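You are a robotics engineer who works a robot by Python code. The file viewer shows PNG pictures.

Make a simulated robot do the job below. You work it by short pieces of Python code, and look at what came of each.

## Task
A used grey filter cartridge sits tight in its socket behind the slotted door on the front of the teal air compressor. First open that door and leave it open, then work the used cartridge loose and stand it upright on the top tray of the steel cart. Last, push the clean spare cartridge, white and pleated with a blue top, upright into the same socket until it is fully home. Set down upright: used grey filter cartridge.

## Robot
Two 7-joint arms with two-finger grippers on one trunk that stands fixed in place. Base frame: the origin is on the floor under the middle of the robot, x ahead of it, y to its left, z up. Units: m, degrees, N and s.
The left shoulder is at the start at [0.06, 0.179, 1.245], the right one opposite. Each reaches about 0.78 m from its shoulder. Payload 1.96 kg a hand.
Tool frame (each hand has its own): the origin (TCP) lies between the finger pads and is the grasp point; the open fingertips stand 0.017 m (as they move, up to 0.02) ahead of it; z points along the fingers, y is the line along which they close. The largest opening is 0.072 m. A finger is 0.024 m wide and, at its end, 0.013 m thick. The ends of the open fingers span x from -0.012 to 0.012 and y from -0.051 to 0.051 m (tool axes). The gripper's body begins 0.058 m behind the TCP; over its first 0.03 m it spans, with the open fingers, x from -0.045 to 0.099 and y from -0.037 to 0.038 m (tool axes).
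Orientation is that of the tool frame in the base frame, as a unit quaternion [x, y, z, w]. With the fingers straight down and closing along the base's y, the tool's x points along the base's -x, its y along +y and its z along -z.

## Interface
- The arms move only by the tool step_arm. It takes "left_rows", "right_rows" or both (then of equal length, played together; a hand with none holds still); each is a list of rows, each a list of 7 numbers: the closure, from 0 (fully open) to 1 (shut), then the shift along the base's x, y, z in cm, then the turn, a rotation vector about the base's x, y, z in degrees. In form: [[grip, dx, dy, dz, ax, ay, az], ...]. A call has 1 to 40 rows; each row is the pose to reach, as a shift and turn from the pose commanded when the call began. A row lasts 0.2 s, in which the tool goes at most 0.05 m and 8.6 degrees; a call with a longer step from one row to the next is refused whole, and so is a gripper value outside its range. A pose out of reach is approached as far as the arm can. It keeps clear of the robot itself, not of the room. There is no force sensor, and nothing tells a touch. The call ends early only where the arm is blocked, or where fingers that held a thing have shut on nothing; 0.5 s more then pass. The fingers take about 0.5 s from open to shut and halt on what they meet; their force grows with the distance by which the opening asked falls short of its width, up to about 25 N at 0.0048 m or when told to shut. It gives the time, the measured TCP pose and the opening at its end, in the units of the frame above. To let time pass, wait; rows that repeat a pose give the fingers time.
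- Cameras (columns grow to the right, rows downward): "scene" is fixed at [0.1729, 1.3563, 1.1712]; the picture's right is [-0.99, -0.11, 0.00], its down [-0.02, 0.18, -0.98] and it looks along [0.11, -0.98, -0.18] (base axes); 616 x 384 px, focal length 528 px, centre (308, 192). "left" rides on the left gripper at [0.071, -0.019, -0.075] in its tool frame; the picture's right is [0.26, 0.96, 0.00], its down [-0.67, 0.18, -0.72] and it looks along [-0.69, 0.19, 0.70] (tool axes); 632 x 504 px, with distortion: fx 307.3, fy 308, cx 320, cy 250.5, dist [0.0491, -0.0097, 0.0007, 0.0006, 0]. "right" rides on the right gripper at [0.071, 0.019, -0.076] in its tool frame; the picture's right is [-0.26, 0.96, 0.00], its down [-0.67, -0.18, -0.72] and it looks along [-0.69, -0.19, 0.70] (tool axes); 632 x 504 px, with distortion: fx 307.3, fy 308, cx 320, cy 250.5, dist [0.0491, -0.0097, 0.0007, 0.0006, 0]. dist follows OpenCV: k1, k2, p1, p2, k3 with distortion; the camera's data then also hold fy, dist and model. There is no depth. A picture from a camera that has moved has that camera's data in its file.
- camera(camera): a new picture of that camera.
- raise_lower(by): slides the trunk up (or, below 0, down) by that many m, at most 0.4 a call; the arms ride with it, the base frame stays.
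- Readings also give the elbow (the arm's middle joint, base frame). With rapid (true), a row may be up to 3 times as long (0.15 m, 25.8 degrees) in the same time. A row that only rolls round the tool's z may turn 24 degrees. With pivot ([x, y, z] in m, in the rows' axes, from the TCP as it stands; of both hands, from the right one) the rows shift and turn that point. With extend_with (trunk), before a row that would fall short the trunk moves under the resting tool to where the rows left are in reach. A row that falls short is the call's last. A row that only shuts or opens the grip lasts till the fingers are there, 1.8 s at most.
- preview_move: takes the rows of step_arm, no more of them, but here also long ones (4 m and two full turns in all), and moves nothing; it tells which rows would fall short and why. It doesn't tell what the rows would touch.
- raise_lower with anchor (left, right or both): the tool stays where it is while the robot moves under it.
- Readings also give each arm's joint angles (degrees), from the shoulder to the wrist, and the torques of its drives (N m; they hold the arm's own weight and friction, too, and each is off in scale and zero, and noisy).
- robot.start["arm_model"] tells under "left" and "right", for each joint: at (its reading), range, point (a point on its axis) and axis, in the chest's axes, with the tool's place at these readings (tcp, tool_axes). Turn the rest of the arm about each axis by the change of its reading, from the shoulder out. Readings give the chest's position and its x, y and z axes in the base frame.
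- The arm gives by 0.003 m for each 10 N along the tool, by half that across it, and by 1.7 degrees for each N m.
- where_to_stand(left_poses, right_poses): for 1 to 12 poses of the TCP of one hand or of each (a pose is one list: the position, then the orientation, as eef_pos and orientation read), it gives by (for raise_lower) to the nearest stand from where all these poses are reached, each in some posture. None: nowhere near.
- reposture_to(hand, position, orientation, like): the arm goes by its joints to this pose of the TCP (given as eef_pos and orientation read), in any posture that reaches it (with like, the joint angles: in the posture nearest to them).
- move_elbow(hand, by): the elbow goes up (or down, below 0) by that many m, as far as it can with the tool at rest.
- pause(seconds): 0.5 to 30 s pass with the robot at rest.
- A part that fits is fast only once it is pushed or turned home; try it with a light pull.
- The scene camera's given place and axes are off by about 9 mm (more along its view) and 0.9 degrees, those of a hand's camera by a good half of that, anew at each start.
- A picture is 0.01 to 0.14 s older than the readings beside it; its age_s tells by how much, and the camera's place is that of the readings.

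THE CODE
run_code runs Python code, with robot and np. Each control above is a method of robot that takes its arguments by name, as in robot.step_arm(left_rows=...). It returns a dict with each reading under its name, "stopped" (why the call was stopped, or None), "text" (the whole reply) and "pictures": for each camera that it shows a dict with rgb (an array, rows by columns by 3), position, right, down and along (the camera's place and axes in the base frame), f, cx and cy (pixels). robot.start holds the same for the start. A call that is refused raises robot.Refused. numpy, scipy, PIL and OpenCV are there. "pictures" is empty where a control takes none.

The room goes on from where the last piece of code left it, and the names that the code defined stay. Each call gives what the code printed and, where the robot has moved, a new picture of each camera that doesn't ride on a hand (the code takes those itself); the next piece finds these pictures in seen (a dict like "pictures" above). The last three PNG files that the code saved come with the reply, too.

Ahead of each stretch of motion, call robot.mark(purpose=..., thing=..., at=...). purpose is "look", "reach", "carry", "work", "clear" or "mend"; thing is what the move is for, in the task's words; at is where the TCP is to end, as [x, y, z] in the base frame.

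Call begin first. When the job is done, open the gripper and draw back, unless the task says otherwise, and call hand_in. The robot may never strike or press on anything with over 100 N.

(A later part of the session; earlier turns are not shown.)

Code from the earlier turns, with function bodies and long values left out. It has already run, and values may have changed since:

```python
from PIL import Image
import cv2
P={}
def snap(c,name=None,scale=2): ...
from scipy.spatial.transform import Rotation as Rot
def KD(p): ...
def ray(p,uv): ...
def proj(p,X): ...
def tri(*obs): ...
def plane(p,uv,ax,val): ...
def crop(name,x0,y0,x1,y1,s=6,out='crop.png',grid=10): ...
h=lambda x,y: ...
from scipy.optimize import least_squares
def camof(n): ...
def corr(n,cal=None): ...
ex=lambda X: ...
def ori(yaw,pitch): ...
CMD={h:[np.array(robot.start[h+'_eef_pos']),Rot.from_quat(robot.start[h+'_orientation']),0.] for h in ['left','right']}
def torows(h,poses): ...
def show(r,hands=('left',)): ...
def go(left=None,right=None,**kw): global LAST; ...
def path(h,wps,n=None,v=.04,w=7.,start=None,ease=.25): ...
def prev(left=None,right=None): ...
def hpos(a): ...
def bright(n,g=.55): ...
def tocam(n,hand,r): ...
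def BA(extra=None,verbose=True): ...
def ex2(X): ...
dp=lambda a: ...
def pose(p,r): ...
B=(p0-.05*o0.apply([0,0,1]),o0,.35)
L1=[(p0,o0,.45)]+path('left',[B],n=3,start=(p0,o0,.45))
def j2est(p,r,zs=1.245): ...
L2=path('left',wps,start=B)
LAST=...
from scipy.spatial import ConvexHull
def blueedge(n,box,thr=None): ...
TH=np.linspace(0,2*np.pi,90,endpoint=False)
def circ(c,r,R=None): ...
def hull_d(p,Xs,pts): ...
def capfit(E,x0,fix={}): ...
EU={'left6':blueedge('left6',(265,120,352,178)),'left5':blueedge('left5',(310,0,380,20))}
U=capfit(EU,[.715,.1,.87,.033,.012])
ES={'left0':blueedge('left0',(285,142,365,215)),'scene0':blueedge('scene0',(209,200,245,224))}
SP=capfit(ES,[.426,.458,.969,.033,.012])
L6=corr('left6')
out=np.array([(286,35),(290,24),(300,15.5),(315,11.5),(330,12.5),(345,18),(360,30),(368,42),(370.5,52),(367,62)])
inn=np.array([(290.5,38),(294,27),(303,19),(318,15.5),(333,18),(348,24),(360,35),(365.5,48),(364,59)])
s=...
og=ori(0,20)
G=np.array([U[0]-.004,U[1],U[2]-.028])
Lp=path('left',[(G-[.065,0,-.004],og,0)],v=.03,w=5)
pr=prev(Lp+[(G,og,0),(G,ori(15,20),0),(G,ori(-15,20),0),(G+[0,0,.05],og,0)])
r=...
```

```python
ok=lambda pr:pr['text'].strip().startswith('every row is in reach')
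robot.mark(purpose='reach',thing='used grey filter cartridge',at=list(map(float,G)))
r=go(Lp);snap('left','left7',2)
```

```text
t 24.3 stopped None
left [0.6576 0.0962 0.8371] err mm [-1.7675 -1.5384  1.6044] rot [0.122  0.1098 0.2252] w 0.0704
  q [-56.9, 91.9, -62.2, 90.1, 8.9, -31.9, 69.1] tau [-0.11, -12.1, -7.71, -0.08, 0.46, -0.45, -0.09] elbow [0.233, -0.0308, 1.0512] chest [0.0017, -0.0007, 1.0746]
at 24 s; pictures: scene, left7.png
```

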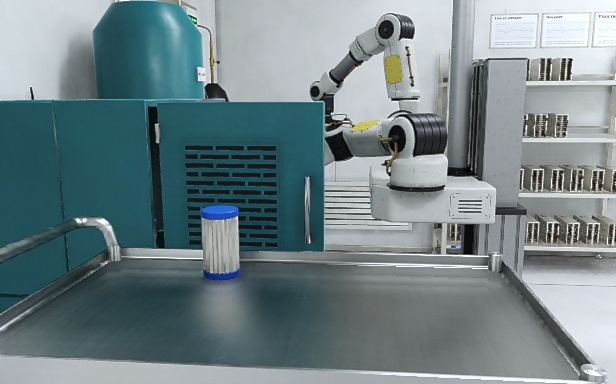

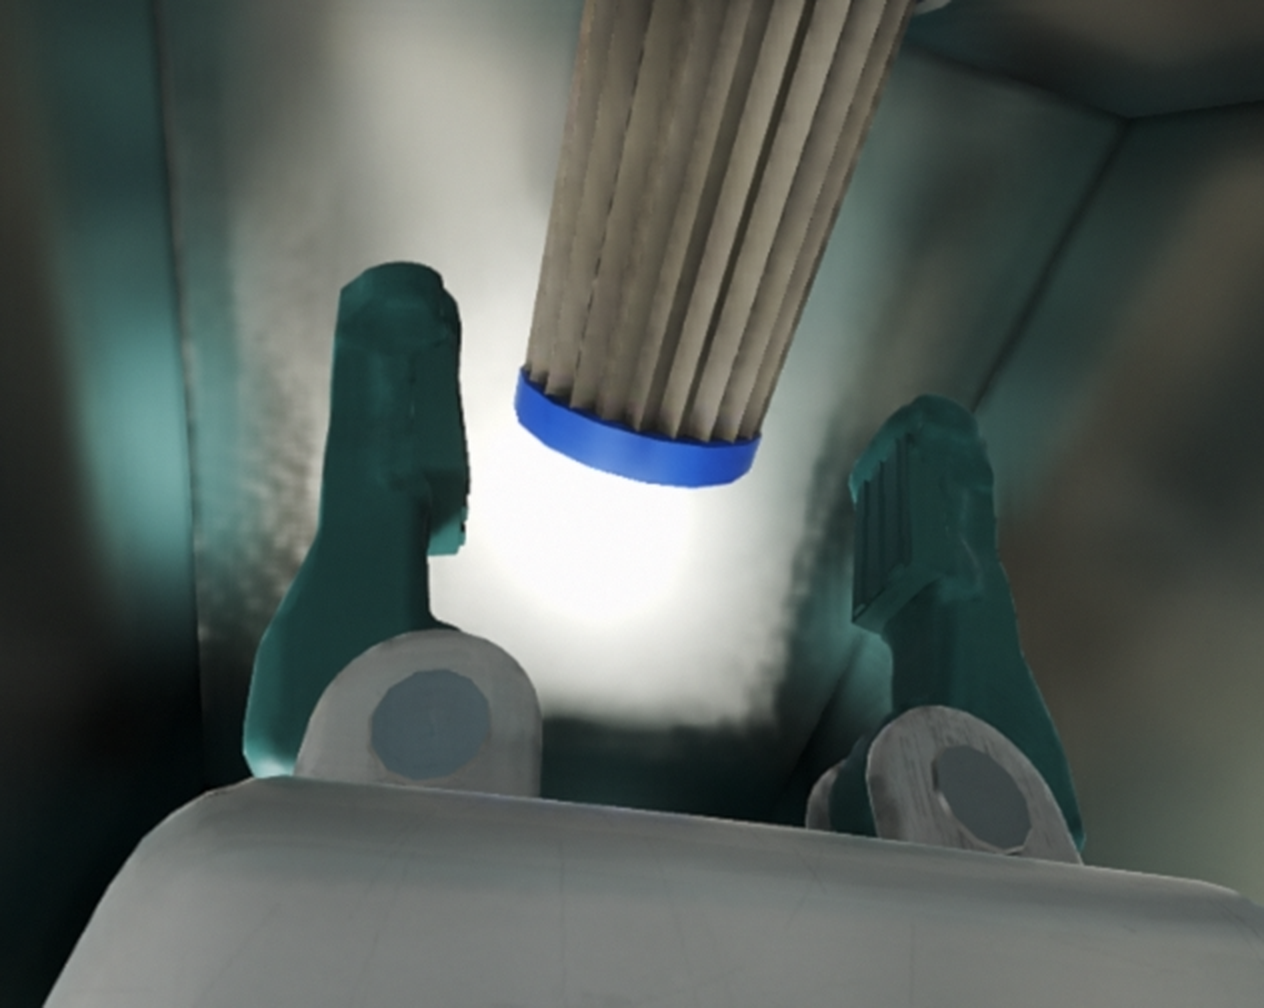

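```python
def look(n,c='left',scale=1):
    global LAST
    r=robot.camera(camera=c);P[n]=r['pictures'][c];RD[n]=r
    im=Image.fromarray(P[n]['rgb']);im.resize((im.width*scale,im.height*scale),Image.LANCZOS).save(n+'.png');return r
RD={}
r=look('left7');print(r.keys())
if 'left_eef_pos' in r: show(r)
def hullonly(e,tol=.7):
    q=ConvexHull(e).equations;return e[(e@q[:,:2].T+q[:,2]).max(1)>-tol]
e=hullonly(blueedge('left7',(245,170,395,255)))
e=e[e[:,1]>191+(e[:,0]-258)*.25]
EU['left7']=e
U=capfit(EU,U)
capfit({'left7':e},U,{3:.032,4:.011});capfit({'left6':EU['left6']},U,{3:.032,4:.011})
print('corner',tri((corr('left6'),h(864,240)),(corr('left7'),h(1130,119))))
```

```text
dict_keys(['stopped', 'text', 'taken', 'pictures'])
fit [0.728  0.0985 0.8593 0.0322 0.0108] rms 0.5383096883944126
fit [0.7264 0.0986 0.8587 0.032  0.011 ] rms 0.38135206951481837
fit [0.7283 0.0976 0.8594 0.032  0.011 ] rms 0.26040064793252804
corner (array([0.8238, 0.2599, 0.7375]), [0.0009, 0.0009])
at 24 s; pictures: left7.png
```

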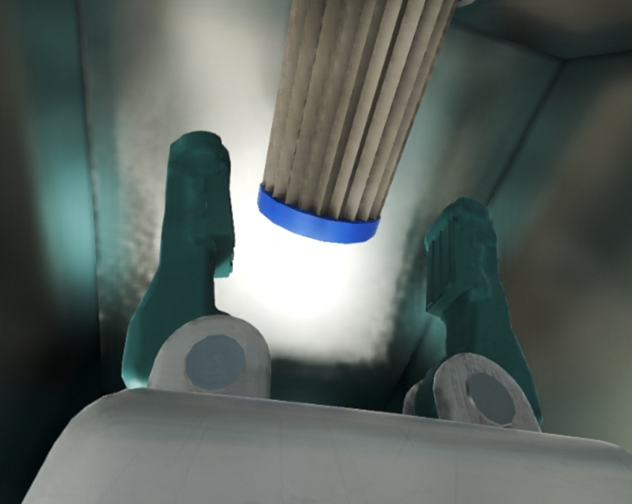

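```python
CMD['left'][0]+=np.array([-.001,-.0013,.001])
G=np.array([.7235,.0986,.8325])
r=go(path('left',[(G,og,0)],n=5,ease=.5)+[(G,og,1.)])
look('left8',scale=2);R8=r
```

```text
t 26.8 stopped None
left [0.7232 0.0995 0.8326] err mm [-0.3  0.9  0.1] rot [-0.0657  0.2038  0.0939] w 0.0687
  q [-43.6, 94.5, -62.5, 68.1, 6.9, -22.9, 67.2] tau [-0.65, -15.33, -6.69, -1.11, 0.42, -0.59, 0.0] elbow [0.2774, 0.0166, 1.0408] chest [0.0018, -0.0005, 1.0745]
at 27 s; pictures: scene, left8.png
```

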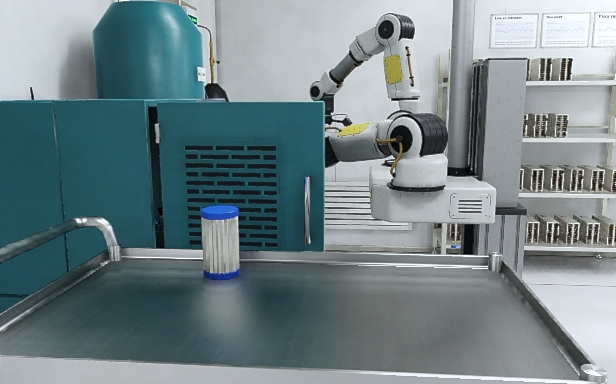

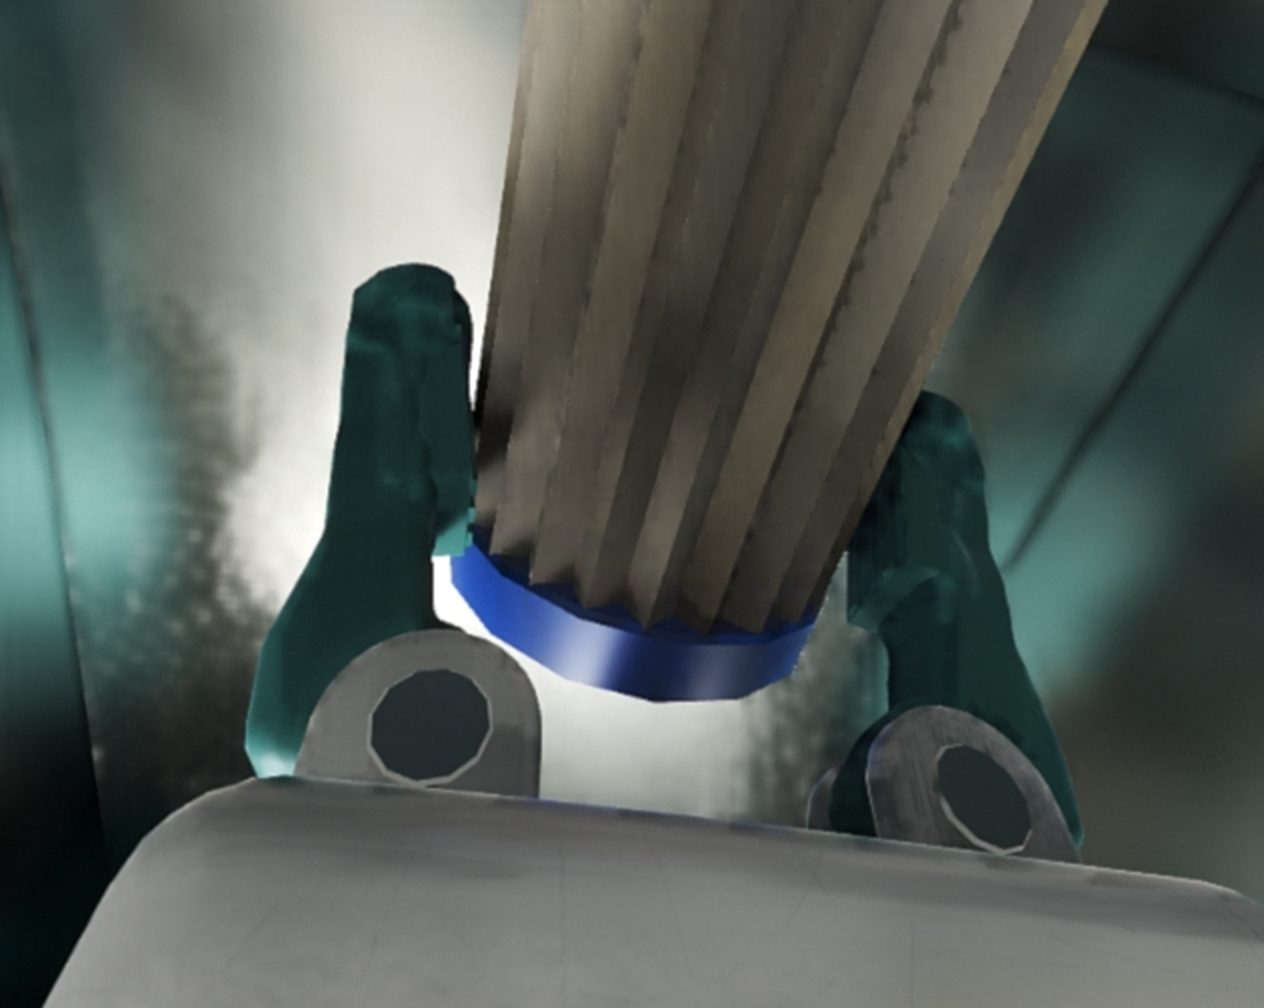

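```python
AX=np.array([.7275,.0986,G[2]])
def tw(a,dz,g=1.): 
    Rz=Rot.from_euler('z',a,degrees=True);return (AX+Rz.apply(G-AX)+[0,0,dz],Rz*og,g)
robot.mark(purpose='work',thing='used grey filter cartridge',at=list(map(float,G+[0,0,.04])))
angs=[5,10,12,6,-1,-8,-12,-7,0]
r=go([tw(a,min(.004,.001*(i+1))) for i,a in enumerate(angs)])
look('left9',scale=2)
```

```text
t 29.0 stopped None
left [0.7238 0.0988 0.8374] err mm [0.3 0.2 0.9] rot [0.122  0.1098 0.2252] w 0.0687
  q [-43.2, 92.8, -61.1, 68.5, 6.5, -23.0, 65.1] tau [-0.75, -15.44, -7.57, -1.33, 0.46, -0.54, -0.11] elbow [0.2766, 0.0176, 1.043] chest [0.0019, 0.0001, 1.0752]
at 29 s; pictures: scene, left9.png
```

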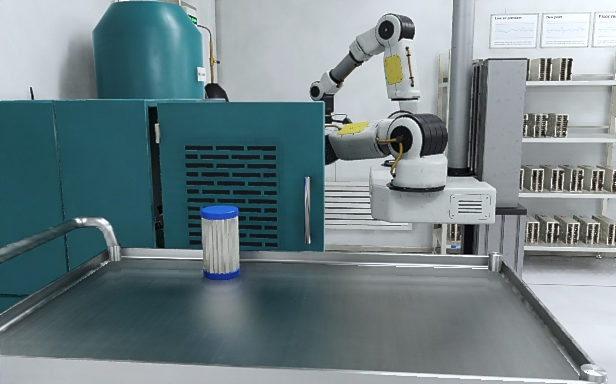

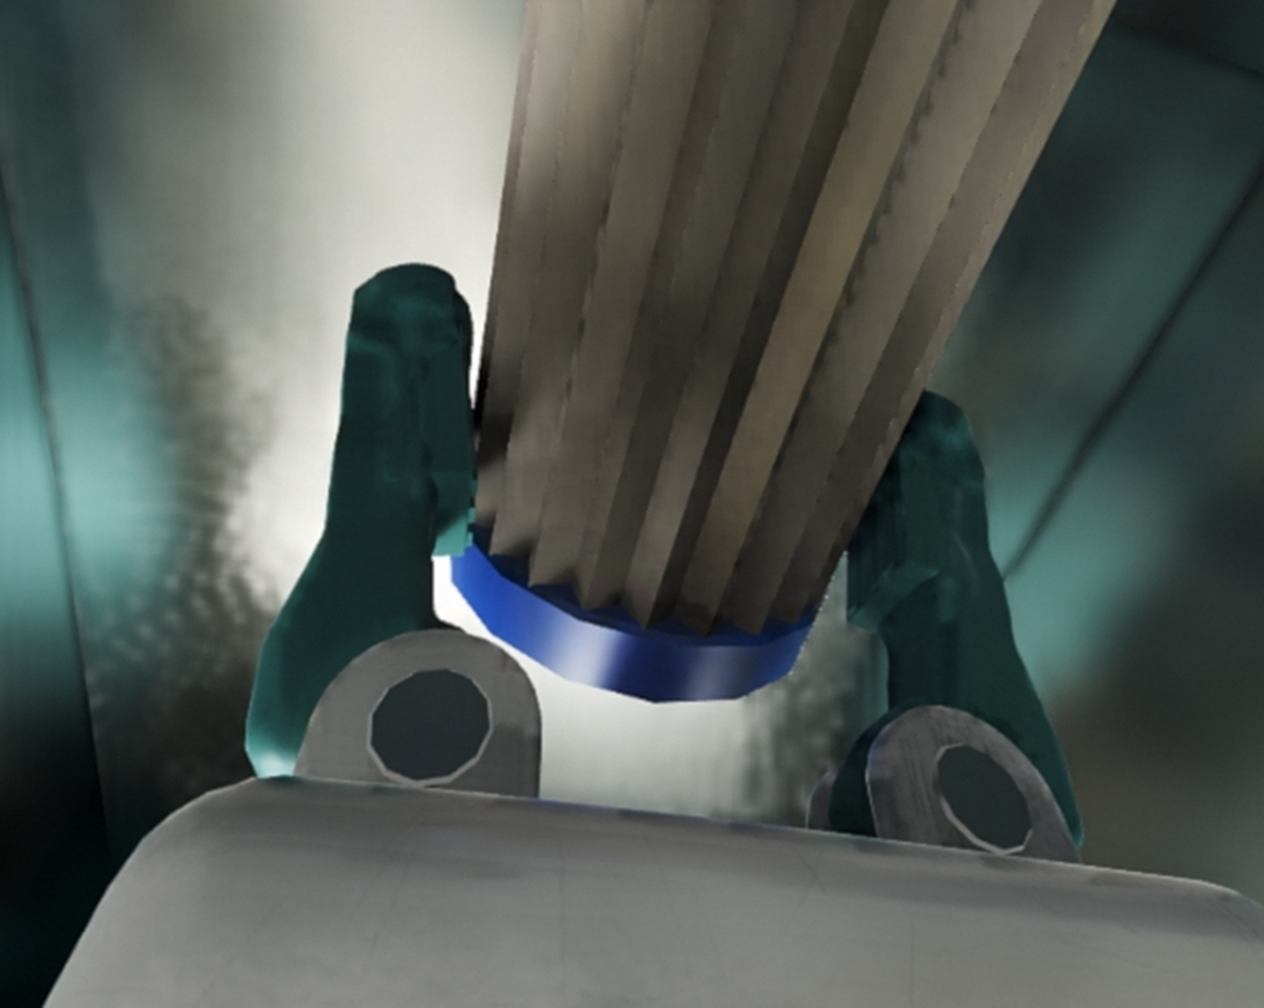

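```python
AM=robot.start['arm_model']['left']
A_at=np.array(AM['at']);A_p=np.array(AM['point']);A_a=np.array(AM['axis']);A_a/=np.linalg.norm(A_a,axis=1)[:,None];A_rng=np.array(AM['range'])
def fk(q,zc):
    R=np.eye(3);t=np.array([.0015,0,zc]);pts=[];axs=[]
    for i in range(7):
        pts.append(R@A_p[i]+t);axs.append(R@A_a[i])
        Ri=Rot.from_rotvec(A_a[i]*np.radians(q[i]-A_at[i])).as_matrix()
        t=t+R@(A_p[i]-Ri@A_p[i]);R=R@Ri
    return R@np.array(AM['tcp'])+t,Rot.from_matrix(R@np.array(AM['tool_axes']).T),np.array(pts),np.array(axs)
def ikstep(q,p,r,zc):
    q=np.array(q,float)
    for it in range(60):
        P_,R_,pts,axs=fk(q,zc);e=np.r_[p-P_,(r*R_.inv()).as_rotvec()*.3]
        if np.linalg.norm(e)<2e-4: break
        J=np.r_[np.cross(axs,P_-pts).T,axs.T*.3]
        dq=J.T@np.linalg.solve(J@J.T+1e-5*np.eye(6),e);dq=np.degrees(dq);dq*=min(1,2/np.abs(dq).max());q=np.clip(q+dq,A_rng[:,0],A_rng[:,1])
    return q
def doordist(x):
    x=np.atleast_2d(x);lo=np.array([.255,.252,.73]);hi=np.array([.62,.287,1.158])
    return np.linalg.norm(np.maximum(np.maximum(lo-x,x-hi),0),axis=1).min()
def sim(q,poses,zc,every=1):
    for i,(p,r_,g) in enumerate(poses):
        q=ikstep(q,p,r_,zc);P_,R_,pts,_=fk(q,zc)
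        if i%every==0 or i==len(poses)-1: print(i+1,np.round(p,3),np.round(q).astype(int),'elb',np.round(pts[3],2),'door up/fore/hand',[round(doordist(np.linspace(a,b,12)),3) for a,b in((pts[1],pts[3]),(pts[3],pts[5]),(pts[5],P_))],round(np.linalg.norm(P_-p),3))
    return q
sim([-49.1,30.3,-41,118.4,-60,-7.3,81.7],Lp,1.075,50);print('real [-56.9, 91.9, -62.2, 90.1, 8.9, -31.9, 69.1]')
sim([26.5, 59.0, -35.8, 107.2, -122.4, -85.4, -1.8],L2,1.245,50);print('real [-49.4, 30.7, -41.3, 118.2, -60.4, -7.6, 82.3]')
sim([-23.9, 59.7, 5.8, 96.0, 34.4, -30.1, -23.4],[dp(a) for a in range(2,93,5)],1.245,50);print('real [24.4, 61.7, -31.7, 110.3, -117.6, -80.0, -3.9]')
S=corr('scene0')
eb=hullonly(blueedge('scene0',(198,264,245,283)));eb=eb[eb[:,1]>275]
s=least_squares(lambda x:hull_d(S,np.r_[circ([x[1],SP[1],x[0]],.032),circ([x[1],SP[1],x[0]+.011],.032)],eb),[.85,.428],diff_step=1e-4);print('spare bottom',s.x)
L0=corr('left0');eb=hullonly(blueedge('left0',(292,95,358,130)));eb=eb[eb[:,1]<118]
s=least_squares(lambda x:hull_d(L0,np.r_[circ([SP[0],x[1],x[0]],.032),circ([SP[0],x[1],x[0]+.011],.032)],eb),[.85,.459],diff_step=1e-4);print('spare bottom',s.x)
```

```text
1 [0.553 0.1   0.928] [-54  40 -48 116 -50 -15  78] elb [0.19 0.04 1.27] door up/fore/hand [np.float64(0.194), np.float64(0.152), np.float64(0.152)] 0.0
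7 [0.659 0.098 0.835] [-56  91 -61  89   9 -32  67] elb [ 0.24 -0.03  1.05] door up/fore/hand [np.float64(0.197), np.float64(0.154), np.float64(0.154)] 0.0
real [-56.9, 91.9, -62.2, 90.1, 8.9, -31.9, 69.1]
1 [0.291 0.374 1.015] [  27   56  -37  106 -122  -87    2] elb [0.26 0.3  1.37] door up/fore/hand [np.float64(0.178), np.float64(0.155), np.float64(0.087)] 0.0
20 [0.54 0.1  1.11] [-48  31 -41 118 -63  -8  85] elb [0.18 0.07 1.46] door up/fore/hand [np.float64(0.227), np.float64(0.178), np.float64(0.152)] 0.0
real [-49.4, 30.7, -41.3, 118.2, -60.4, -7.6, 82.3]
1 [ 0.554 -0.042  0.96 ] [-22  59   7  99  30 -31 -22] elb [0.29 0.08 1.36] door up/fore/hand [np.float64(0.202), np.float64(0.227), np.float64(0.265)] 0.0
19 [0.289 0.325 0.96 ] [  24   62  -32  110 -117  -80   -4] elb [0.28 0.3  1.35] door up/fore/hand [np.float64(0.161), np.float64(0.111), np.float64(0.038)] 0.0
real [24.4, 61.7, -31.7, 110.3, -117.6, -80.0, -3.9]
spare bottom [0.8493 0.4245]
spare bottom [0.8477 0.4598]
at 29 s; pictures: none, as the robot has not moved
```

```python
def sim(q,poses,zc,every=1):
    for i,(p,r_,g) in enumerate(poses):
        q=ikstep(q,p,r_,zc);P_,R_,pts,_=fk(q,zc)
        if i%every==0 or i==len(poses)-1: print(i+1,np.round(p,3),np.round(q).astype(int),'elb',np.round(pts[3],2),'door',np.round([doordist(np.linspace(a,b,12)) for a,b in((pts[1],pts[3]),(pts[3],pts[5]),(pts[5],P_),(P_,P_-[0,0,.094]))],3),round(np.linalg.norm(P_-p),3))
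    return q
V=lambda *a:np.array(a,float)
PL=V(.415,.59,.943);opl=ori(15,20)
lift=path('left',[(G+[0,0,.045],og,1.)],n=4)
out=[(V(.66,.095,.905),ori(0,20),1),(V(.565,.09,1.01),ori(0,20),1),(V(.555,.12,1.20),ori(0,20),1),(V(.575,.19,1.29),ori(5,20),1),(V(.555,.36,1.29),ori(20,20),1),(V(.47,.54,1.16),ori(20,20),1),(PL+[0,0,.025],opl,1)]
C1=path('left',out,start=lift[-1],v=.045)
q=sim(LAST['left_joint angles'],lift+C1,1.075)
```

```text
1 [0.724 0.099 0.845] [-43  92 -61  69   5 -23  66] elb [0.28 0.02 1.05] door [0.177 0.153 0.153 0.185] 0.0
2 [0.724 0.099 0.857] [-43  89 -60  70   3 -23  66] elb [0.28 0.01 1.06] door [0.177 0.153 0.153 0.185] 0.0
3 [0.724 0.099 0.869] [-43  87 -60  72   0 -24  66] elb [0.28 0.01 1.07] door [0.178 0.153 0.153 0.185] 0.0
4 [0.724 0.099 0.878] [-44  86 -59  73  -1 -24  67] elb [0.28 0.01 1.08] door [0.178 0.153 0.153 0.185] 0.0
5 [0.698 0.097 0.886] [-49  83 -60  82  -1 -27  66] elb [ 0.26 -0.01  1.09] door [0.187 0.155 0.155 0.173] 0.0
6 [0.674 0.096 0.897] [-53  80 -60  91  -1 -30  66] elb [ 0.24 -0.02  1.11] door [0.194 0.156 0.156 0.165] 0.0
7 [0.652 0.095 0.91 ] [-58  76 -61  98  -2 -32  66] elb [ 0.23 -0.03  1.12] door [0.199 0.157 0.157 0.161] 0.0
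8 [0.629 0.093 0.927] [-62  72 -63 105  -3 -34  66] elb [ 0.21 -0.04  1.14] door [0.203 0.159 0.159 0.159] 0.0
9 [0.604 0.092 0.948] [-67  68 -65 113  -5 -35  65] elb [ 0.19 -0.05  1.16] door [0.207 0.16  0.16  0.16 ] 0.0
10 [0.583 0.091 0.972] [-72  63 -68 119  -7 -35  64] elb [ 0.17 -0.05  1.19] door [0.208 0.161 0.161 0.161] 0.0
11 [0.568 0.09  0.998] [-76  57 -72 123 -11 -33  64] elb [ 0.15 -0.04  1.21] door [0.209 0.162 0.162 0.162] 0.0
12 [0.563 0.09  1.027] [-79  52 -75 124 -15 -30  63] elb [ 0.13 -0.03  1.24] door [0.209 0.162 0.162 0.162] 0.0
13 [0.56  0.093 1.06 ] [-82  45 -80 124 -21 -26  63] elb [ 0.12 -0.01  1.26] door [0.209 0.159 0.159 0.159] 0.0
14 [0.558 0.098 1.098] [-86  37 -85 123 -28 -21  62] elb [0.11 0.02 1.29] door [0.209 0.154 0.154 0.154] 0.0
15 [0.556 0.105 1.138] [-92  28 -90 121 -35 -14  61] elb [0.09 0.05 1.31] door [0.209 0.154 0.147 0.147] 0.0
16 [0.555 0.114 1.177] [-101   18  -99  117  -42   -6   59] elb [0.08 0.09 1.33] door [0.209 0.162 0.14  0.138] 0.0
17 [0.556 0.125 1.214] [-124    8 -119  113  -46    3   55] elb [0.07 0.14 1.35] door [0.209 0.175 0.139 0.127] 0.0
18 [0.565 0.147 1.257] [-127    7 -125  105   -7    9   14] elb [0.07 0.15 1.35] door [0.208 0.196 0.144 0.105] 0.0
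19 [0.574 0.178 1.287] [-126    4 -127   98   -8   15   12] elb [0.08 0.16 1.35] door [0.204 0.21  0.149 0.082] 0.0
20 [0.574 0.212 1.29 ] [-125    3 -130   97   -6   15    9] elb [0.08 0.17 1.35] door [0.203 0.206 0.138 0.055] 0.0
21 [0.571 0.255 1.29 ] [-123    3 -132   97   -8   15   11] elb [0.09 0.17 1.35] door [0.202 0.199 0.132 0.038] 0.0
22 [0.565 0.301 1.29 ] [-120    2 -133   96  -10   15   12] elb [0.09 0.18 1.35] door [0.2   0.195 0.133 0.041] 0.0
23 [0.558 0.345 1.29 ] [-118    0 -136   95   -6   15    6] elb [0.09 0.19 1.35] door [0.197 0.193 0.144 0.069] 0.0
24 [0.55  0.382 1.288] [-115   -2 -138   94   10   15  -12] elb [0.09 0.2  1.34] door [0.195 0.191 0.161 0.101] 0.0
25 [0.537 0.418 1.275] [-109   -3 -137   95   29   15  -33] elb [0.09 0.21 1.34] door [0.194 0.184 0.176 0.133] 0.0
26 [0.522 0.453 1.254] [-101   -5 -134   97   47   15  -54] elb [0.09 0.22 1.34] door [0.192 0.175 0.187 0.166] 0.0
27 [0.506 0.484 1.23 ] [ -93   -9 -130   99   61   16  -72] elb [0.09 0.24 1.34] door [0.191 0.167 0.192 0.197] 0.0
28 [0.491 0.51  1.203] [ -87  -13 -127  101   70   16  -87] elb [0.08 0.26 1.33] door [0.192 0.164 0.196 0.223] 0.0
29 [0.478 0.53  1.177] [ -82  -18 -124  103   78   16 -100] elb [0.07 0.28 1.33] door [0.193 0.164 0.2   0.243] 0.0
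30 [0.467 0.543 1.154] [ -88  -18 -133  104   89   19 -111] elb [0.08 0.28 1.33] door [0.19  0.161 0.205 0.256] 0.002
31 [0.458 0.555 1.129] [ -96  -18 -145  105   96   24 -120] elb [0.09 0.28 1.32] door [0.186 0.158 0.21  0.267] 0.007
32 [0.449 0.565 1.104] [ -96  -18 -147  106  101   27 -127] elb [0.09 0.29 1.32] door [0.185 0.158 0.212 0.269] 0.032
33 [0.441 0.573 1.078] [ -95  -18 -147  107  104   29 -133] elb [0.09 0.29 1.32] door [0.186 0.159 0.213 0.271] 0.059
34 [0.434 0.58  1.051] [ -95  -18 -147  108  106   31 -140] elb [0.09 0.29 1.32] door [0.187 0.159 0.212 0.27 ] 0.086
35 [0.427 0.585 1.024] [ -94  -18 -147  109  108   33 -146] elb [0.09 0.29 1.32] door [0.187 0.159 0.211 0.268] 0.113
36 [0.421 0.589 0.996] [ -93  -18 -147  111  110   35 -153] elb [0.08 0.29 1.32] door [0.188 0.158 0.209 0.265] 0.139
37 [0.415 0.59  0.968] [ -93  -18 -147  112  112   37 -159] elb [0.08 0.29 1.32] door [0.188 0.155 0.205 0.26 ] 0.165
at 29 s; pictures: none, as the robot has not moved
```

```python
out=[(V(.66,.10,.905),ori(3,20),1),(V(.57,.11,1.0),ori(20,20),1),(V(.56,.14,1.20),ori(45,20),1),(V(.585,.20,1.288),ori(50,20),1),(V(.60,.38,1.288),ori(45,20),1),(V(.53,.55,1.17),ori(35,20),1),(PL+[0,0,.025],opl,1)]
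C1=path('left',out,start=lift[-1],v=.045)
q=sim(LAST['left_joint angles'],lift+C1,1.075)
pr=prev(lift+C1)
```

```text
1 [0.724 0.099 0.845] [-43  92 -61  69   5 -23  66] elb [0.28 0.02 1.05] door [0.177 0.153 0.153 0.185] 0.0
2 [0.724 0.099 0.857] [-43  89 -60  70   3 -23  66] elb [0.28 0.01 1.06] door [0.177 0.153 0.153 0.185] 0.0
3 [0.724 0.099 0.869] [-43  87 -60  72   0 -24  66] elb [0.28 0.01 1.07] door [0.178 0.153 0.153 0.185] 0.0
4 [0.724 0.099 0.878] [-44  86 -59  73  -1 -24  67] elb [0.28 0.01 1.08] door [0.178 0.153 0.153 0.185] 0.0
5 [0.699 0.099 0.886] [-49  83 -60  82   0 -26  66] elb [ 0.26 -0.01  1.09] door [0.187 0.155 0.154 0.172] 0.0
6 [0.675 0.099 0.896] [-54  80 -61  90   0 -28  66] elb [ 0.24 -0.02  1.11] door [0.194 0.159 0.154 0.162] 0.0
7 [0.653 0.1   0.909] [-58  77 -62  97   1 -28  66] elb [ 0.23 -0.03  1.12] door [0.2   0.163 0.154 0.155] 0.0
8 [0.63  0.102 0.925] [-64  74 -64 104   2 -27  66] elb [ 0.21 -0.05  1.13] door [0.204 0.17  0.151 0.151] 0.0
9 [0.606 0.104 0.945] [-69  71 -66 110   3 -23  66] elb [ 0.18 -0.06  1.15] door [0.208 0.179 0.148 0.148] 0.0
10 [0.584 0.106 0.968] [-75  68 -70 115   5 -18  65] elb [ 0.16 -0.06  1.16] door [0.209 0.19  0.146 0.146] 0.0
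11 [0.571 0.109 0.993] [-80  66 -74 117   5 -11  65] elb [ 0.14 -0.06  1.18] door [0.209 0.2   0.143 0.143] 0.0
12 [0.568 0.112 1.021] [-82  63 -77 116   4  -4  64] elb [ 0.13 -0.06  1.19] door [0.209 0.209 0.14  0.14 ] 0.0
13 [0.565 0.116 1.054] [-84  61 -82 113   4   5  64] elb [ 0.12 -0.06  1.2 ] door [0.209 0.219 0.136 0.136] 0.0
14 [0.563 0.12  1.09 ] [-85  60 -86 110   3  14  63] elb [ 0.11 -0.05  1.21] door [0.209 0.228 0.132 0.132] 0.0
15 [0.561 0.125 1.129] [-85  58 -89 105   2  23  62] elb [ 0.11 -0.05  1.22] door [0.209 0.238 0.127 0.127] 0.0
16 [0.56  0.132 1.168] [-84  56 -92  99   1  32  61] elb [ 0.12 -0.04  1.23] door [0.209 0.25  0.12  0.12 ] 0.0
17 [0.56  0.141 1.205] [-81  53 -94  93   0  38  59] elb [ 0.13 -0.03  1.24] door [0.209 0.261 0.12  0.111] 0.0
18 [0.568 0.159 1.247] [-76  50 -94  84  -1  44  56] elb [ 0.14 -0.01  1.25] door [0.209 0.271 0.129 0.093] 0.0
19 [0.58  0.184 1.281] [-68  47 -92  75  -1  48  52] elb [0.17 0.01 1.26] door [0.205 0.265 0.141 0.074] 0.0
20 [0.587 0.215 1.288] [-63  45 -91  74  -1  46  50] elb [0.18 0.02 1.27] door [0.201 0.252 0.135 0.052] 0.0
21 [0.592 0.255 1.288] [-59  43 -89  76   0  41  46] elb [0.18 0.04 1.27] door [0.196 0.231 0.13  0.036] 0.0
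22 [0.597 0.3   1.288] [-53  39 -85  76   0  36  41] elb [0.19 0.06 1.28] door [0.187 0.208 0.131 0.038] 0.0
23 [0.599 0.346 1.288] [-45  35 -80  76   1  31  36] elb [0.2  0.09 1.29] door [0.176 0.191 0.143 0.069] 0.0
24 [0.6   0.385 1.288] [-37  32 -73  75   3  28  29] elb [0.2  0.11 1.3 ] door [0.166 0.18  0.16  0.105] 0.0
25 [0.595 0.423 1.279] [-28  29 -67  76   5  23  23] elb [0.2  0.14 1.3 ] door [0.159 0.169 0.171 0.139] 0.0
26 [0.584 0.46  1.261] [-19  26 -58  79   8  17  14] elb [0.19 0.16 1.31] door [0.154 0.16  0.174 0.173] 0.0
27 [0.57  0.494 1.237] [ -6  22 -45  83  12  11   4] elb [0.19 0.19 1.32] door [0.152 0.151 0.171 0.207] 0.0
28 [0.554 0.522 1.211] [ 14  19 -24  87  17   6  -9] elb [0.17 0.22 1.32] door [0.152 0.143 0.172 0.235] 0.0
29 [0.539 0.542 1.185] [ 41  19   5  91  18   1 -20] elb [0.15 0.25 1.32] door [0.158 0.14  0.176 0.255] 0.0
30 [0.526 0.553 1.162] [ 64  21  28  94  13  -3 -23] elb [0.13 0.28 1.32] door [0.165 0.139 0.18  0.266] 0.0
31 [0.512 0.562 1.139] [ 79  26  44  97   5  -6 -24] elb [0.11 0.31 1.31] door [0.173 0.143 0.186 0.275] 0.0
32 [0.499 0.569 1.116] [ 89  32  53 100  -2  -8 -25] elb [0.09 0.34 1.29] door [0.182 0.15  0.195 0.282] 0.0
33 [0.485 0.576 1.092] [ 96  38  60 102  -9  -9 -27] elb [0.07 0.36 1.28] door [0.191 0.161 0.207 0.289] 0.0
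34 [0.471 0.581 1.068] [102  45  64 103 -15  -9 -29] elb [0.05 0.38 1.25] door [0.199 0.176 0.219 0.294] 0.0
35 [0.457 0.585 1.043] [106  53  67 104 -21  -8 -32] elb [0.03 0.4  1.23] door [0.204 0.194 0.229 0.298] 0.0
36 [0.443 0.588 1.019] [110  60  70 105 -27  -6 -36] elb [0.01 0.41 1.2 ] door [0.207 0.213 0.24  0.301] 0.0
37 [0.429 0.589 0.994] [114  68  72 105 -32  -3 -39] elb [-0.01  0.42  1.17] door [0.208 0.228 0.249 0.302] 0.0
38 [0.415 0.59  0.968] [117  77  74 104 -37   2 -44] elb [-0.03  0.43  1.13] door [0.209 0.241 0.257 0.303] 0.0
every row is in reach
at 29 s; pictures: scene
```

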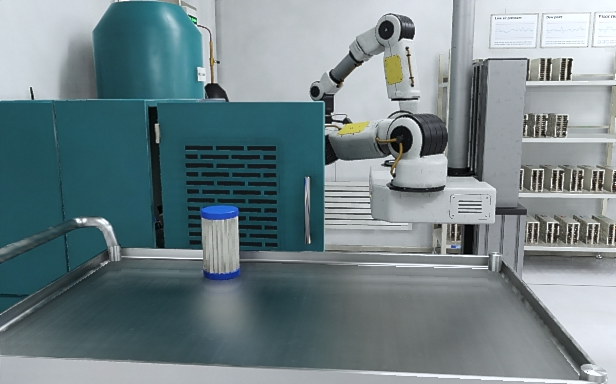

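```python
PL=V(.44,.585,.943);opl=ori(10,20)
out=[(V(.66,.10,.905),ori(3,20),1),(V(.57,.115,1.0),ori(18,20),1),(V(.555,.15,1.20),ori(42,20),1),(V(.585,.205,1.288),ori(46,20),1),(V(.605,.38,1.288),ori(42,20),1),(V(.55,.54,1.17),ori(32,20),1),(PL+[0,0,.025],opl,1)]
C1=path('left',out,start=lift[-1],v=.045)
q=sim(LAST['left_joint angles'],lift+C1,1.075,3)
GS=V(.423,.459,.943);ogs=ori(0,20)
T=path('left',[(PL-[.065,.011,0],opl,0),(GS+[-.07,.06,.005],ori(5,20),0),(GS-[.065,0,0],ogs,0),(GS,ogs,0)],start=(PL,opl,0))
q=sim(q,T,1.075,2)
back=[(GS+[.005,.005,.07],ogs,1),(V(.52,.47,1.17),ori(22,20),1),(V(.60,.37,1.288),ori(42,20),1),(V(.585,.205,1.288),ori(46,20),1),(V(.555,.15,1.20),ori(42,20),1),(V(.57,.115,1.0),ori(18,20),1),(V(.66,.10,.905),ori(3,20),1),(G+[0,0,.035],og,1)]
C2=path('left',back,start=(GS,ogs,1),v=.045)
q=sim(q,C2,1.075,2)
pr=prev(lift+C1);print(len(lift+C1))
```

```text
1 [0.724 0.099 0.845] [-43  92 -61  69   5 -23  66] elb [0.28 0.02 1.05] door [0.177 0.153 0.153 0.185] 0.0
4 [0.724 0.099 0.878] [-44  86 -59  73  -1 -24  67] elb [0.28 0.01 1.08] door [0.178 0.153 0.153 0.185] 0.0
7 [0.655 0.1   0.908] [-58  77 -62  97   1 -28  66] elb [ 0.23 -0.03  1.12] door [0.2   0.162 0.154 0.156] 0.0
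10 [0.587 0.109 0.966] [-74  68 -69 115   3 -21  65] elb [ 0.16 -0.06  1.17] door [0.209 0.182 0.143 0.143] 0.0
13 [0.563 0.122 1.049] [-84  59 -81 116   2  -1  63] elb [ 0.12 -0.05  1.21] door [0.209 0.204 0.13  0.13 ] 0.0
16 [0.556 0.14  1.16 ] [-86  53 -93 104  -1  25  60] elb [ 0.11 -0.04  1.24] door [0.209 0.232 0.112 0.112] 0.0
19 [0.577 0.186 1.276] [-72  44 -93  81  -3  42  51] elb [0.15 0.01 1.27] door [0.207 0.263 0.136 0.071] 0.0
22 [0.599 0.294 1.288] [-54  36 -84  78  -2  33  41] elb [0.18 0.07 1.29] door [0.188 0.209 0.13  0.037] 0.0
25 [0.602 0.416 1.281] [-26  28 -63  75   5  22  21] elb [0.2  0.14 1.31] door [0.158 0.171 0.17  0.132] 0.0
28 [0.569 0.512 1.211] [ 19  20 -18  85  20   6 -14] elb [0.17 0.23 1.32] door [0.149 0.142 0.17  0.225] 0.0
31 [0.533 0.554 1.137] [ 78  30  46  94  11  -4 -33] elb [0.12 0.32 1.3 ] door [0.169 0.142 0.186 0.267] 0.0
34 [0.495 0.575 1.066] [ 99  51  66  99  -8  -5 -41] elb [0.06 0.4  1.24] door [0.196 0.18  0.224 0.288] 0.0
37 [0.454 0.584 0.993] [110  73  74 100 -22   3 -54] elb [0.   0.43 1.15] door [0.207 0.23  0.258 0.297] 0.0
38 [0.44  0.585 0.968] [113  80  75  99 -26   7 -58] elb [-0.01  0.44  1.11] door [0.208 0.242 0.267 0.298] 0.0
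1 [0.41  0.583 0.943] [119  84  75 102 -28   8 -62] elb [-0.04  0.43  1.09] door [0.209 0.25  0.266 0.296] 0.0
3 [0.364 0.56  0.944] [129  84  75 112 -28  10 -65] elb [-0.08  0.41  1.09] door [0.209 0.249 0.251 0.27 ] 0.005
5 [0.355 0.472 0.945] [129  82  74 128 -24   8 -72] elb [-0.08  0.41  1.1 ] door [0.209 0.166 0.14  0.14 ] 0.057
7 [0.389 0.459 0.943] [128  81  73 126 -20   3 -73] elb [-0.08  0.41  1.11] door [0.209 0.177 0.172 0.172] 0.0
8 [0.423 0.459 0.943] [121  80  73 122 -19   0 -71] elb [-0.05  0.42  1.11] door [0.209 0.172 0.172 0.172] 0.0
1 [0.424 0.461 0.969] [121  76  76 123 -17   1 -69] elb [-0.05  0.42  1.13] door [0.209 0.174 0.174 0.174] 0.0
3 [0.429 0.464 1.019] [122  68  82 122 -12   4 -64] elb [-0.04  0.41  1.17] door [0.209 0.175 0.177 0.177] 0.0
5 [0.449 0.467 1.07 ] [120  57  86 120  -6   2 -57] elb [-0.02  0.39  1.22] door [0.209 0.16  0.167 0.18 ] 0.0
7 [0.485 0.469 1.122] [113  39  84 115   5  -3 -47] elb [0.02 0.35 1.28] door [0.206 0.134 0.144 0.182] 0.0
9 [0.523 0.47  1.175] [ 95  19  68 106  18  -2 -37] elb [0.08 0.28 1.33] door [0.19  0.133 0.14  0.183] 0.0
11 [0.566 0.441 1.239] [ -9  13 -40  92   2   8   7] elb [0.15 0.19 1.33] door [0.173 0.153 0.153 0.154] 0.0
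13 [0.599 0.383 1.286] [-34  26 -66  78  -7  24  32] elb [0.18 0.13 1.31] door [0.169 0.182 0.158 0.101] 0.0
15 [0.597 0.306 1.288] [-52  31 -78  79 -11  32  45] elb [0.18 0.08 1.3 ] door [0.186 0.205 0.131 0.041] 0.0
17 [0.587 0.217 1.288] [-65  37 -85  78 -13  42  54] elb [0.16 0.04 1.29] door [0.202 0.247 0.135 0.05 ] 0.0
19 [0.563 0.166 1.243] [-80  42 -91  90 -14  39  62] elb [0.13 0.01 1.28] door [0.209 0.257 0.121 0.086] 0.0
21 [0.556 0.141 1.163] [-86  49 -90 104 -13  26  69] elb [ 0.11 -0.02  1.25] door [0.209 0.233 0.112 0.111] 0.0
23 [0.56  0.127 1.085] [-85  55 -84 113 -11   9  73] elb [ 0.11 -0.04  1.23] door [0.209 0.213 0.125 0.125] 0.0
25 [0.567 0.118 1.017] [-82  64 -78 118  -8  -9  76] elb [ 0.13 -0.06  1.19] door [0.209 0.196 0.134 0.134] 0.0
27 [0.589 0.109 0.965] [-75  72 -72 115  -5 -21  78] elb [ 0.16 -0.07  1.15] door [0.209 0.181 0.143 0.143] 0.0
29 [0.635 0.102 0.924] [-65  80 -68 103  -4 -28  78] elb [ 0.2  -0.05  1.11] door [0.205 0.167 0.151 0.151] 0.0
31 [0.678 0.099 0.892] [-56  86 -66  89  -3 -28  78] elb [ 0.24 -0.03  1.08] door [0.196 0.158 0.154 0.163] 0.0
33 [0.724 0.099 0.868] [-46  92 -66  72  -3 -24  77] elb [0.27 0.01 1.05] door [0.181 0.153 0.153 0.185] 0.0
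every row is in reach
38
at 29 s; pictures: scene
```

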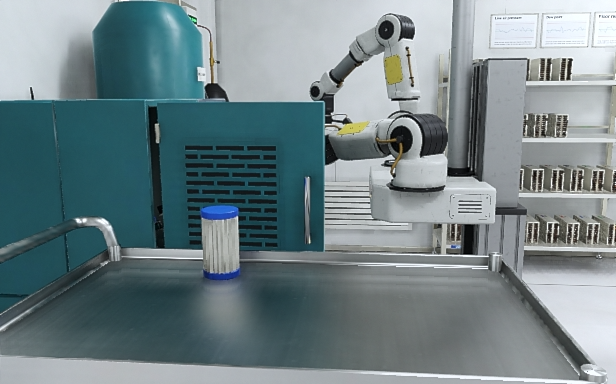

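```python
robot.mark(purpose='work',thing='used grey filter cartridge',at=list(map(float,G+[0,0,.045])))
r=go([tw(0,z) for z in [.008,.014,.022,.033,.045]])
look('left10',scale=2)
```

```text
t 30.4 stopped None
left [0.7229 0.0988 0.8769] err mm [-0.6  0.2 -0.6] rot [ 0.122  -0.0497  0.2253] w 0.0687
  q [-43.9, 85.0, -59.0, 73.6, -0.7, -23.4, 65.6] tau [-0.26, -16.14, -7.68, -1.72, 0.48, -0.64, -0.08] elbow [0.2756, 0.012, 1.0806] chest [0.0018, 0.0002, 1.0752]
at 30 s; pictures: scene, left10.png
```

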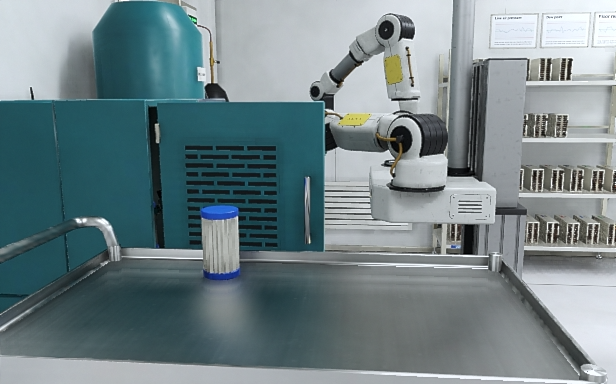

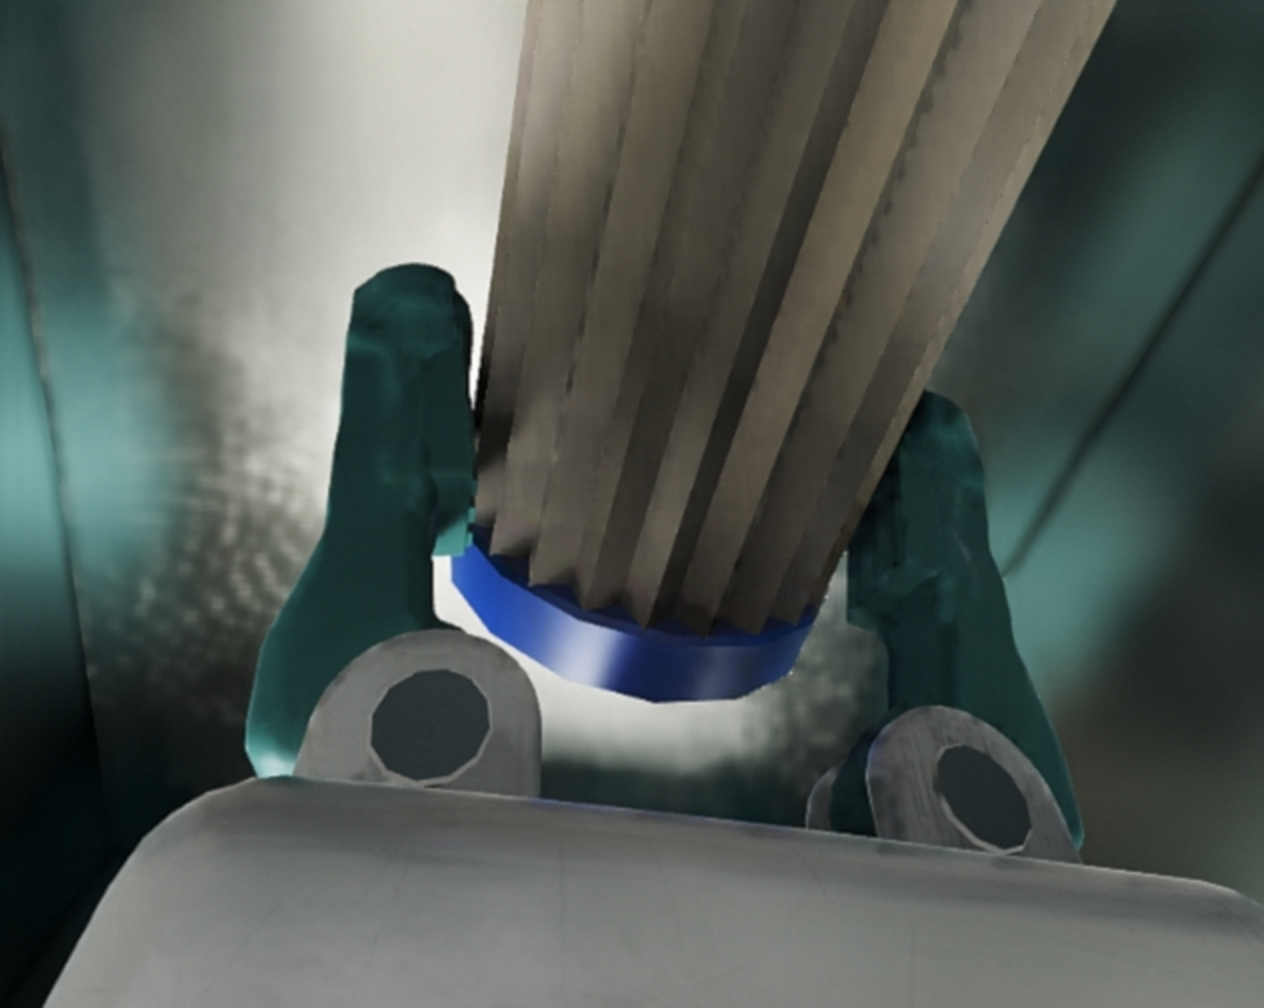

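```python
PL=V(.44,.60,.943);opl=ori(8,20)
out=out[:-2]+[(V(.55,.555,1.17),ori(32,20),1),(PL+[0,0,.018],opl,1)]
C1=path('left',out,v=.045,ease=.3);print(len(C1))
C1=C1[:-1]+path('left',[C1[-1]],n=2,start=C1[-2])
if ok(prev(C1)):
    robot.mark(purpose='carry',thing='used grey filter cartridge',at=list(map(float,PL)))
    r=go(C1);R11=r
    look('left11',scale=1);look('scene11','scene',2);crop('scene11',150,170,330,330,6,'c1.png')
```

```text
34
every row is in reach
t 38.5 stopped None
left [0.4395 0.6003 0.9611] err mm [-0.5  0.3  0.1] rot [-0.0408  0.1636  0.2388] w 0.068
  q [111.9, 81.1, 74.7, 94.6, -15.7, 11.5, -69.9] tau [-0.63, -12.55, 9.71, -0.71, 0.24, -0.51, -0.05] elbow [-0.0109, 0.4398, 1.1075] chest [0.0017, 0.001, 1.0739]
at 39 s; pictures: scene, left11.png, scene11.png, c1.png
```

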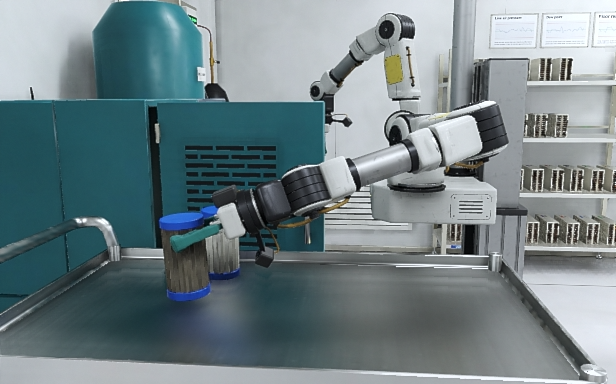

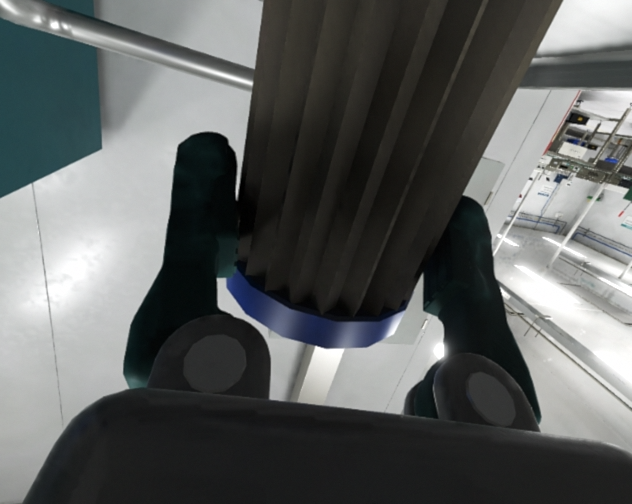

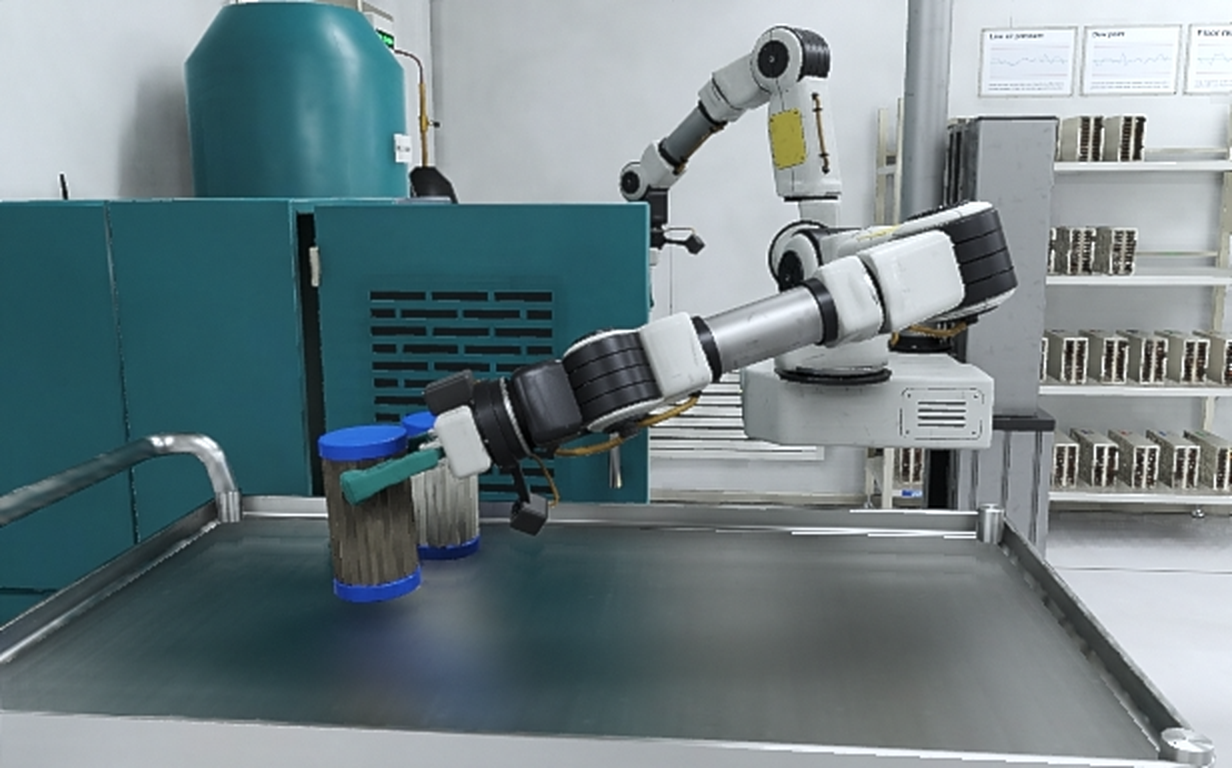

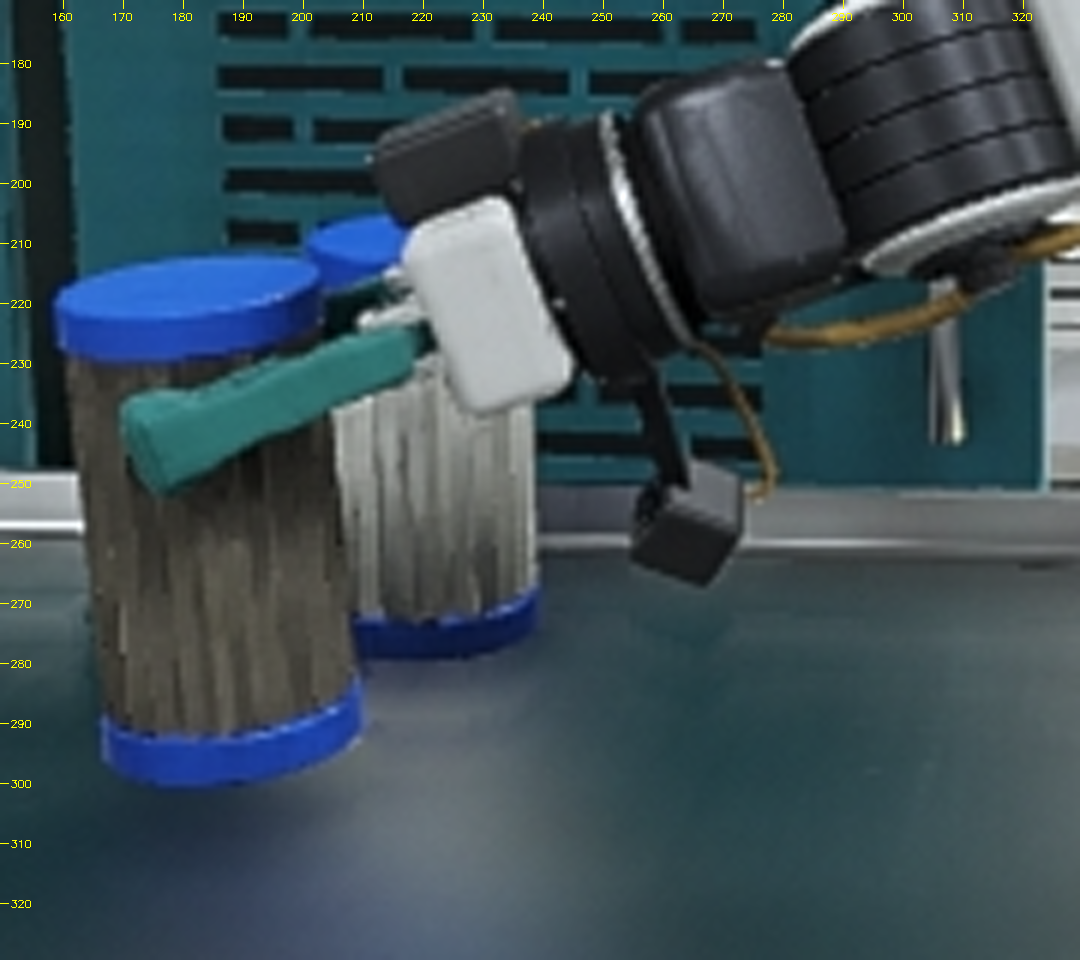

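```python
def cyl(x,d0,d1,r=.032):
    R=Rot.from_rotvec([x[3],x[4],0]);a=R.apply([0,0,1])
    return np.r_[circ(x[:3]-d0*a,r,R),circ(x[:3]-d1*a,r,R)]
def posefit(x0,top={},bot={},side={},H=.121,rp=.031):
    def f(x):
        x=x-1
        return np.concatenate([hull_d(corr(n),cyl(x,0,.011),e) for n,e in top.items()]+[hull_d(corr(n),cyl(x,H-.011,H),e) for n,e in bot.items()]+[hull_d(corr(n),cyl(x,.01,.09,rp),np.array(e,float)) for n,e in side.items()]+[x[3:]*.5])
    s=least_squares(f,np.array(x0)+1.,loss='soft_l1',diff_step=1e-5,x_scale=[.01]*3+[.1]*2);x=s.x-1
    a=Rot.from_rotvec([x[3],x[4],0]).apply([0,0,1])
    print('top',x[:3],'tilt',np.degrees(x[3:]),'bottom',x[:3]-H*a,'rms',round(np.sqrt(np.mean(s.fun**2)),2));return x
def outer(n,box,line,thr=None):
    e=hullonly(blueedge(n,box,thr));(x0,y0),(x1,y1)=line
    return e[e[:,1]>y0+(e[:,0]-x0)*(y1-y0)/(x1-x0)]
e11=outer('left11',(215,255,420,360),((227,284),(400,324)),15)
x11=posefit([.445,.6,.988,0,0],top={'left11':e11,'scene11':blueedge('scene11',(150,205,198,235))},bot={'scene11':outer('scene11',(160,282,215,304),((166,291),(210,286)))})
print(x11[:3]-R11['left_eef_pos'])
e8=outer('left8',(215,255,420,360),((226,284),(403,324)),20)
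x8=capfit({'left8':e8},U,{3:.032,4:.011});print(x8[:3]-R8['left_eef_pos'])
```

```text
top [0.4478 0.6004 0.9868] tilt [-0.2751  1.1009] bottom [0.4455 0.5999 0.8659] rms 1.05
[0.0083 0.0001 0.0257]
fit [0.7257 0.0978 0.8569 0.032  0.011 ] rms 0.6439092891646117
[ 0.0025 -0.0017  0.0243]
at 39 s; pictures: none, as the robot has not moved
```

```python
opl=ori(8,17);PL=V(.44,.60,.9425)
p=CMD['left'][0].copy()
r=go([(p+(PL-p)*u,ori(8,20-3*min(1,u*1.4)),1.) for u in [.3,.6,.85,1]]);R12=r
look('left12',scale=1);look('scene12','scene',1);crop('scene12',150,170,330,330,6,'c1.png')
```

```text
t 39.7 stopped None
left [0.4385 0.5996 0.9429] err mm [-1.5 -0.4  0.4] rot [-0.212  -0.1341  0.3981] w 0.068
  q [113.0, 88.8, 76.5, 93.8, -17.9, 11.3, -74.6] tau [-0.2, -11.17, 9.31, 0.01, 0.06, -0.33, -0.1] elbow [-0.0135, 0.4402, 1.0734] chest [0.0017, 0.001, 1.0739]
at 40 s; pictures: scene, left12.png, scene12.png, c1.png
```

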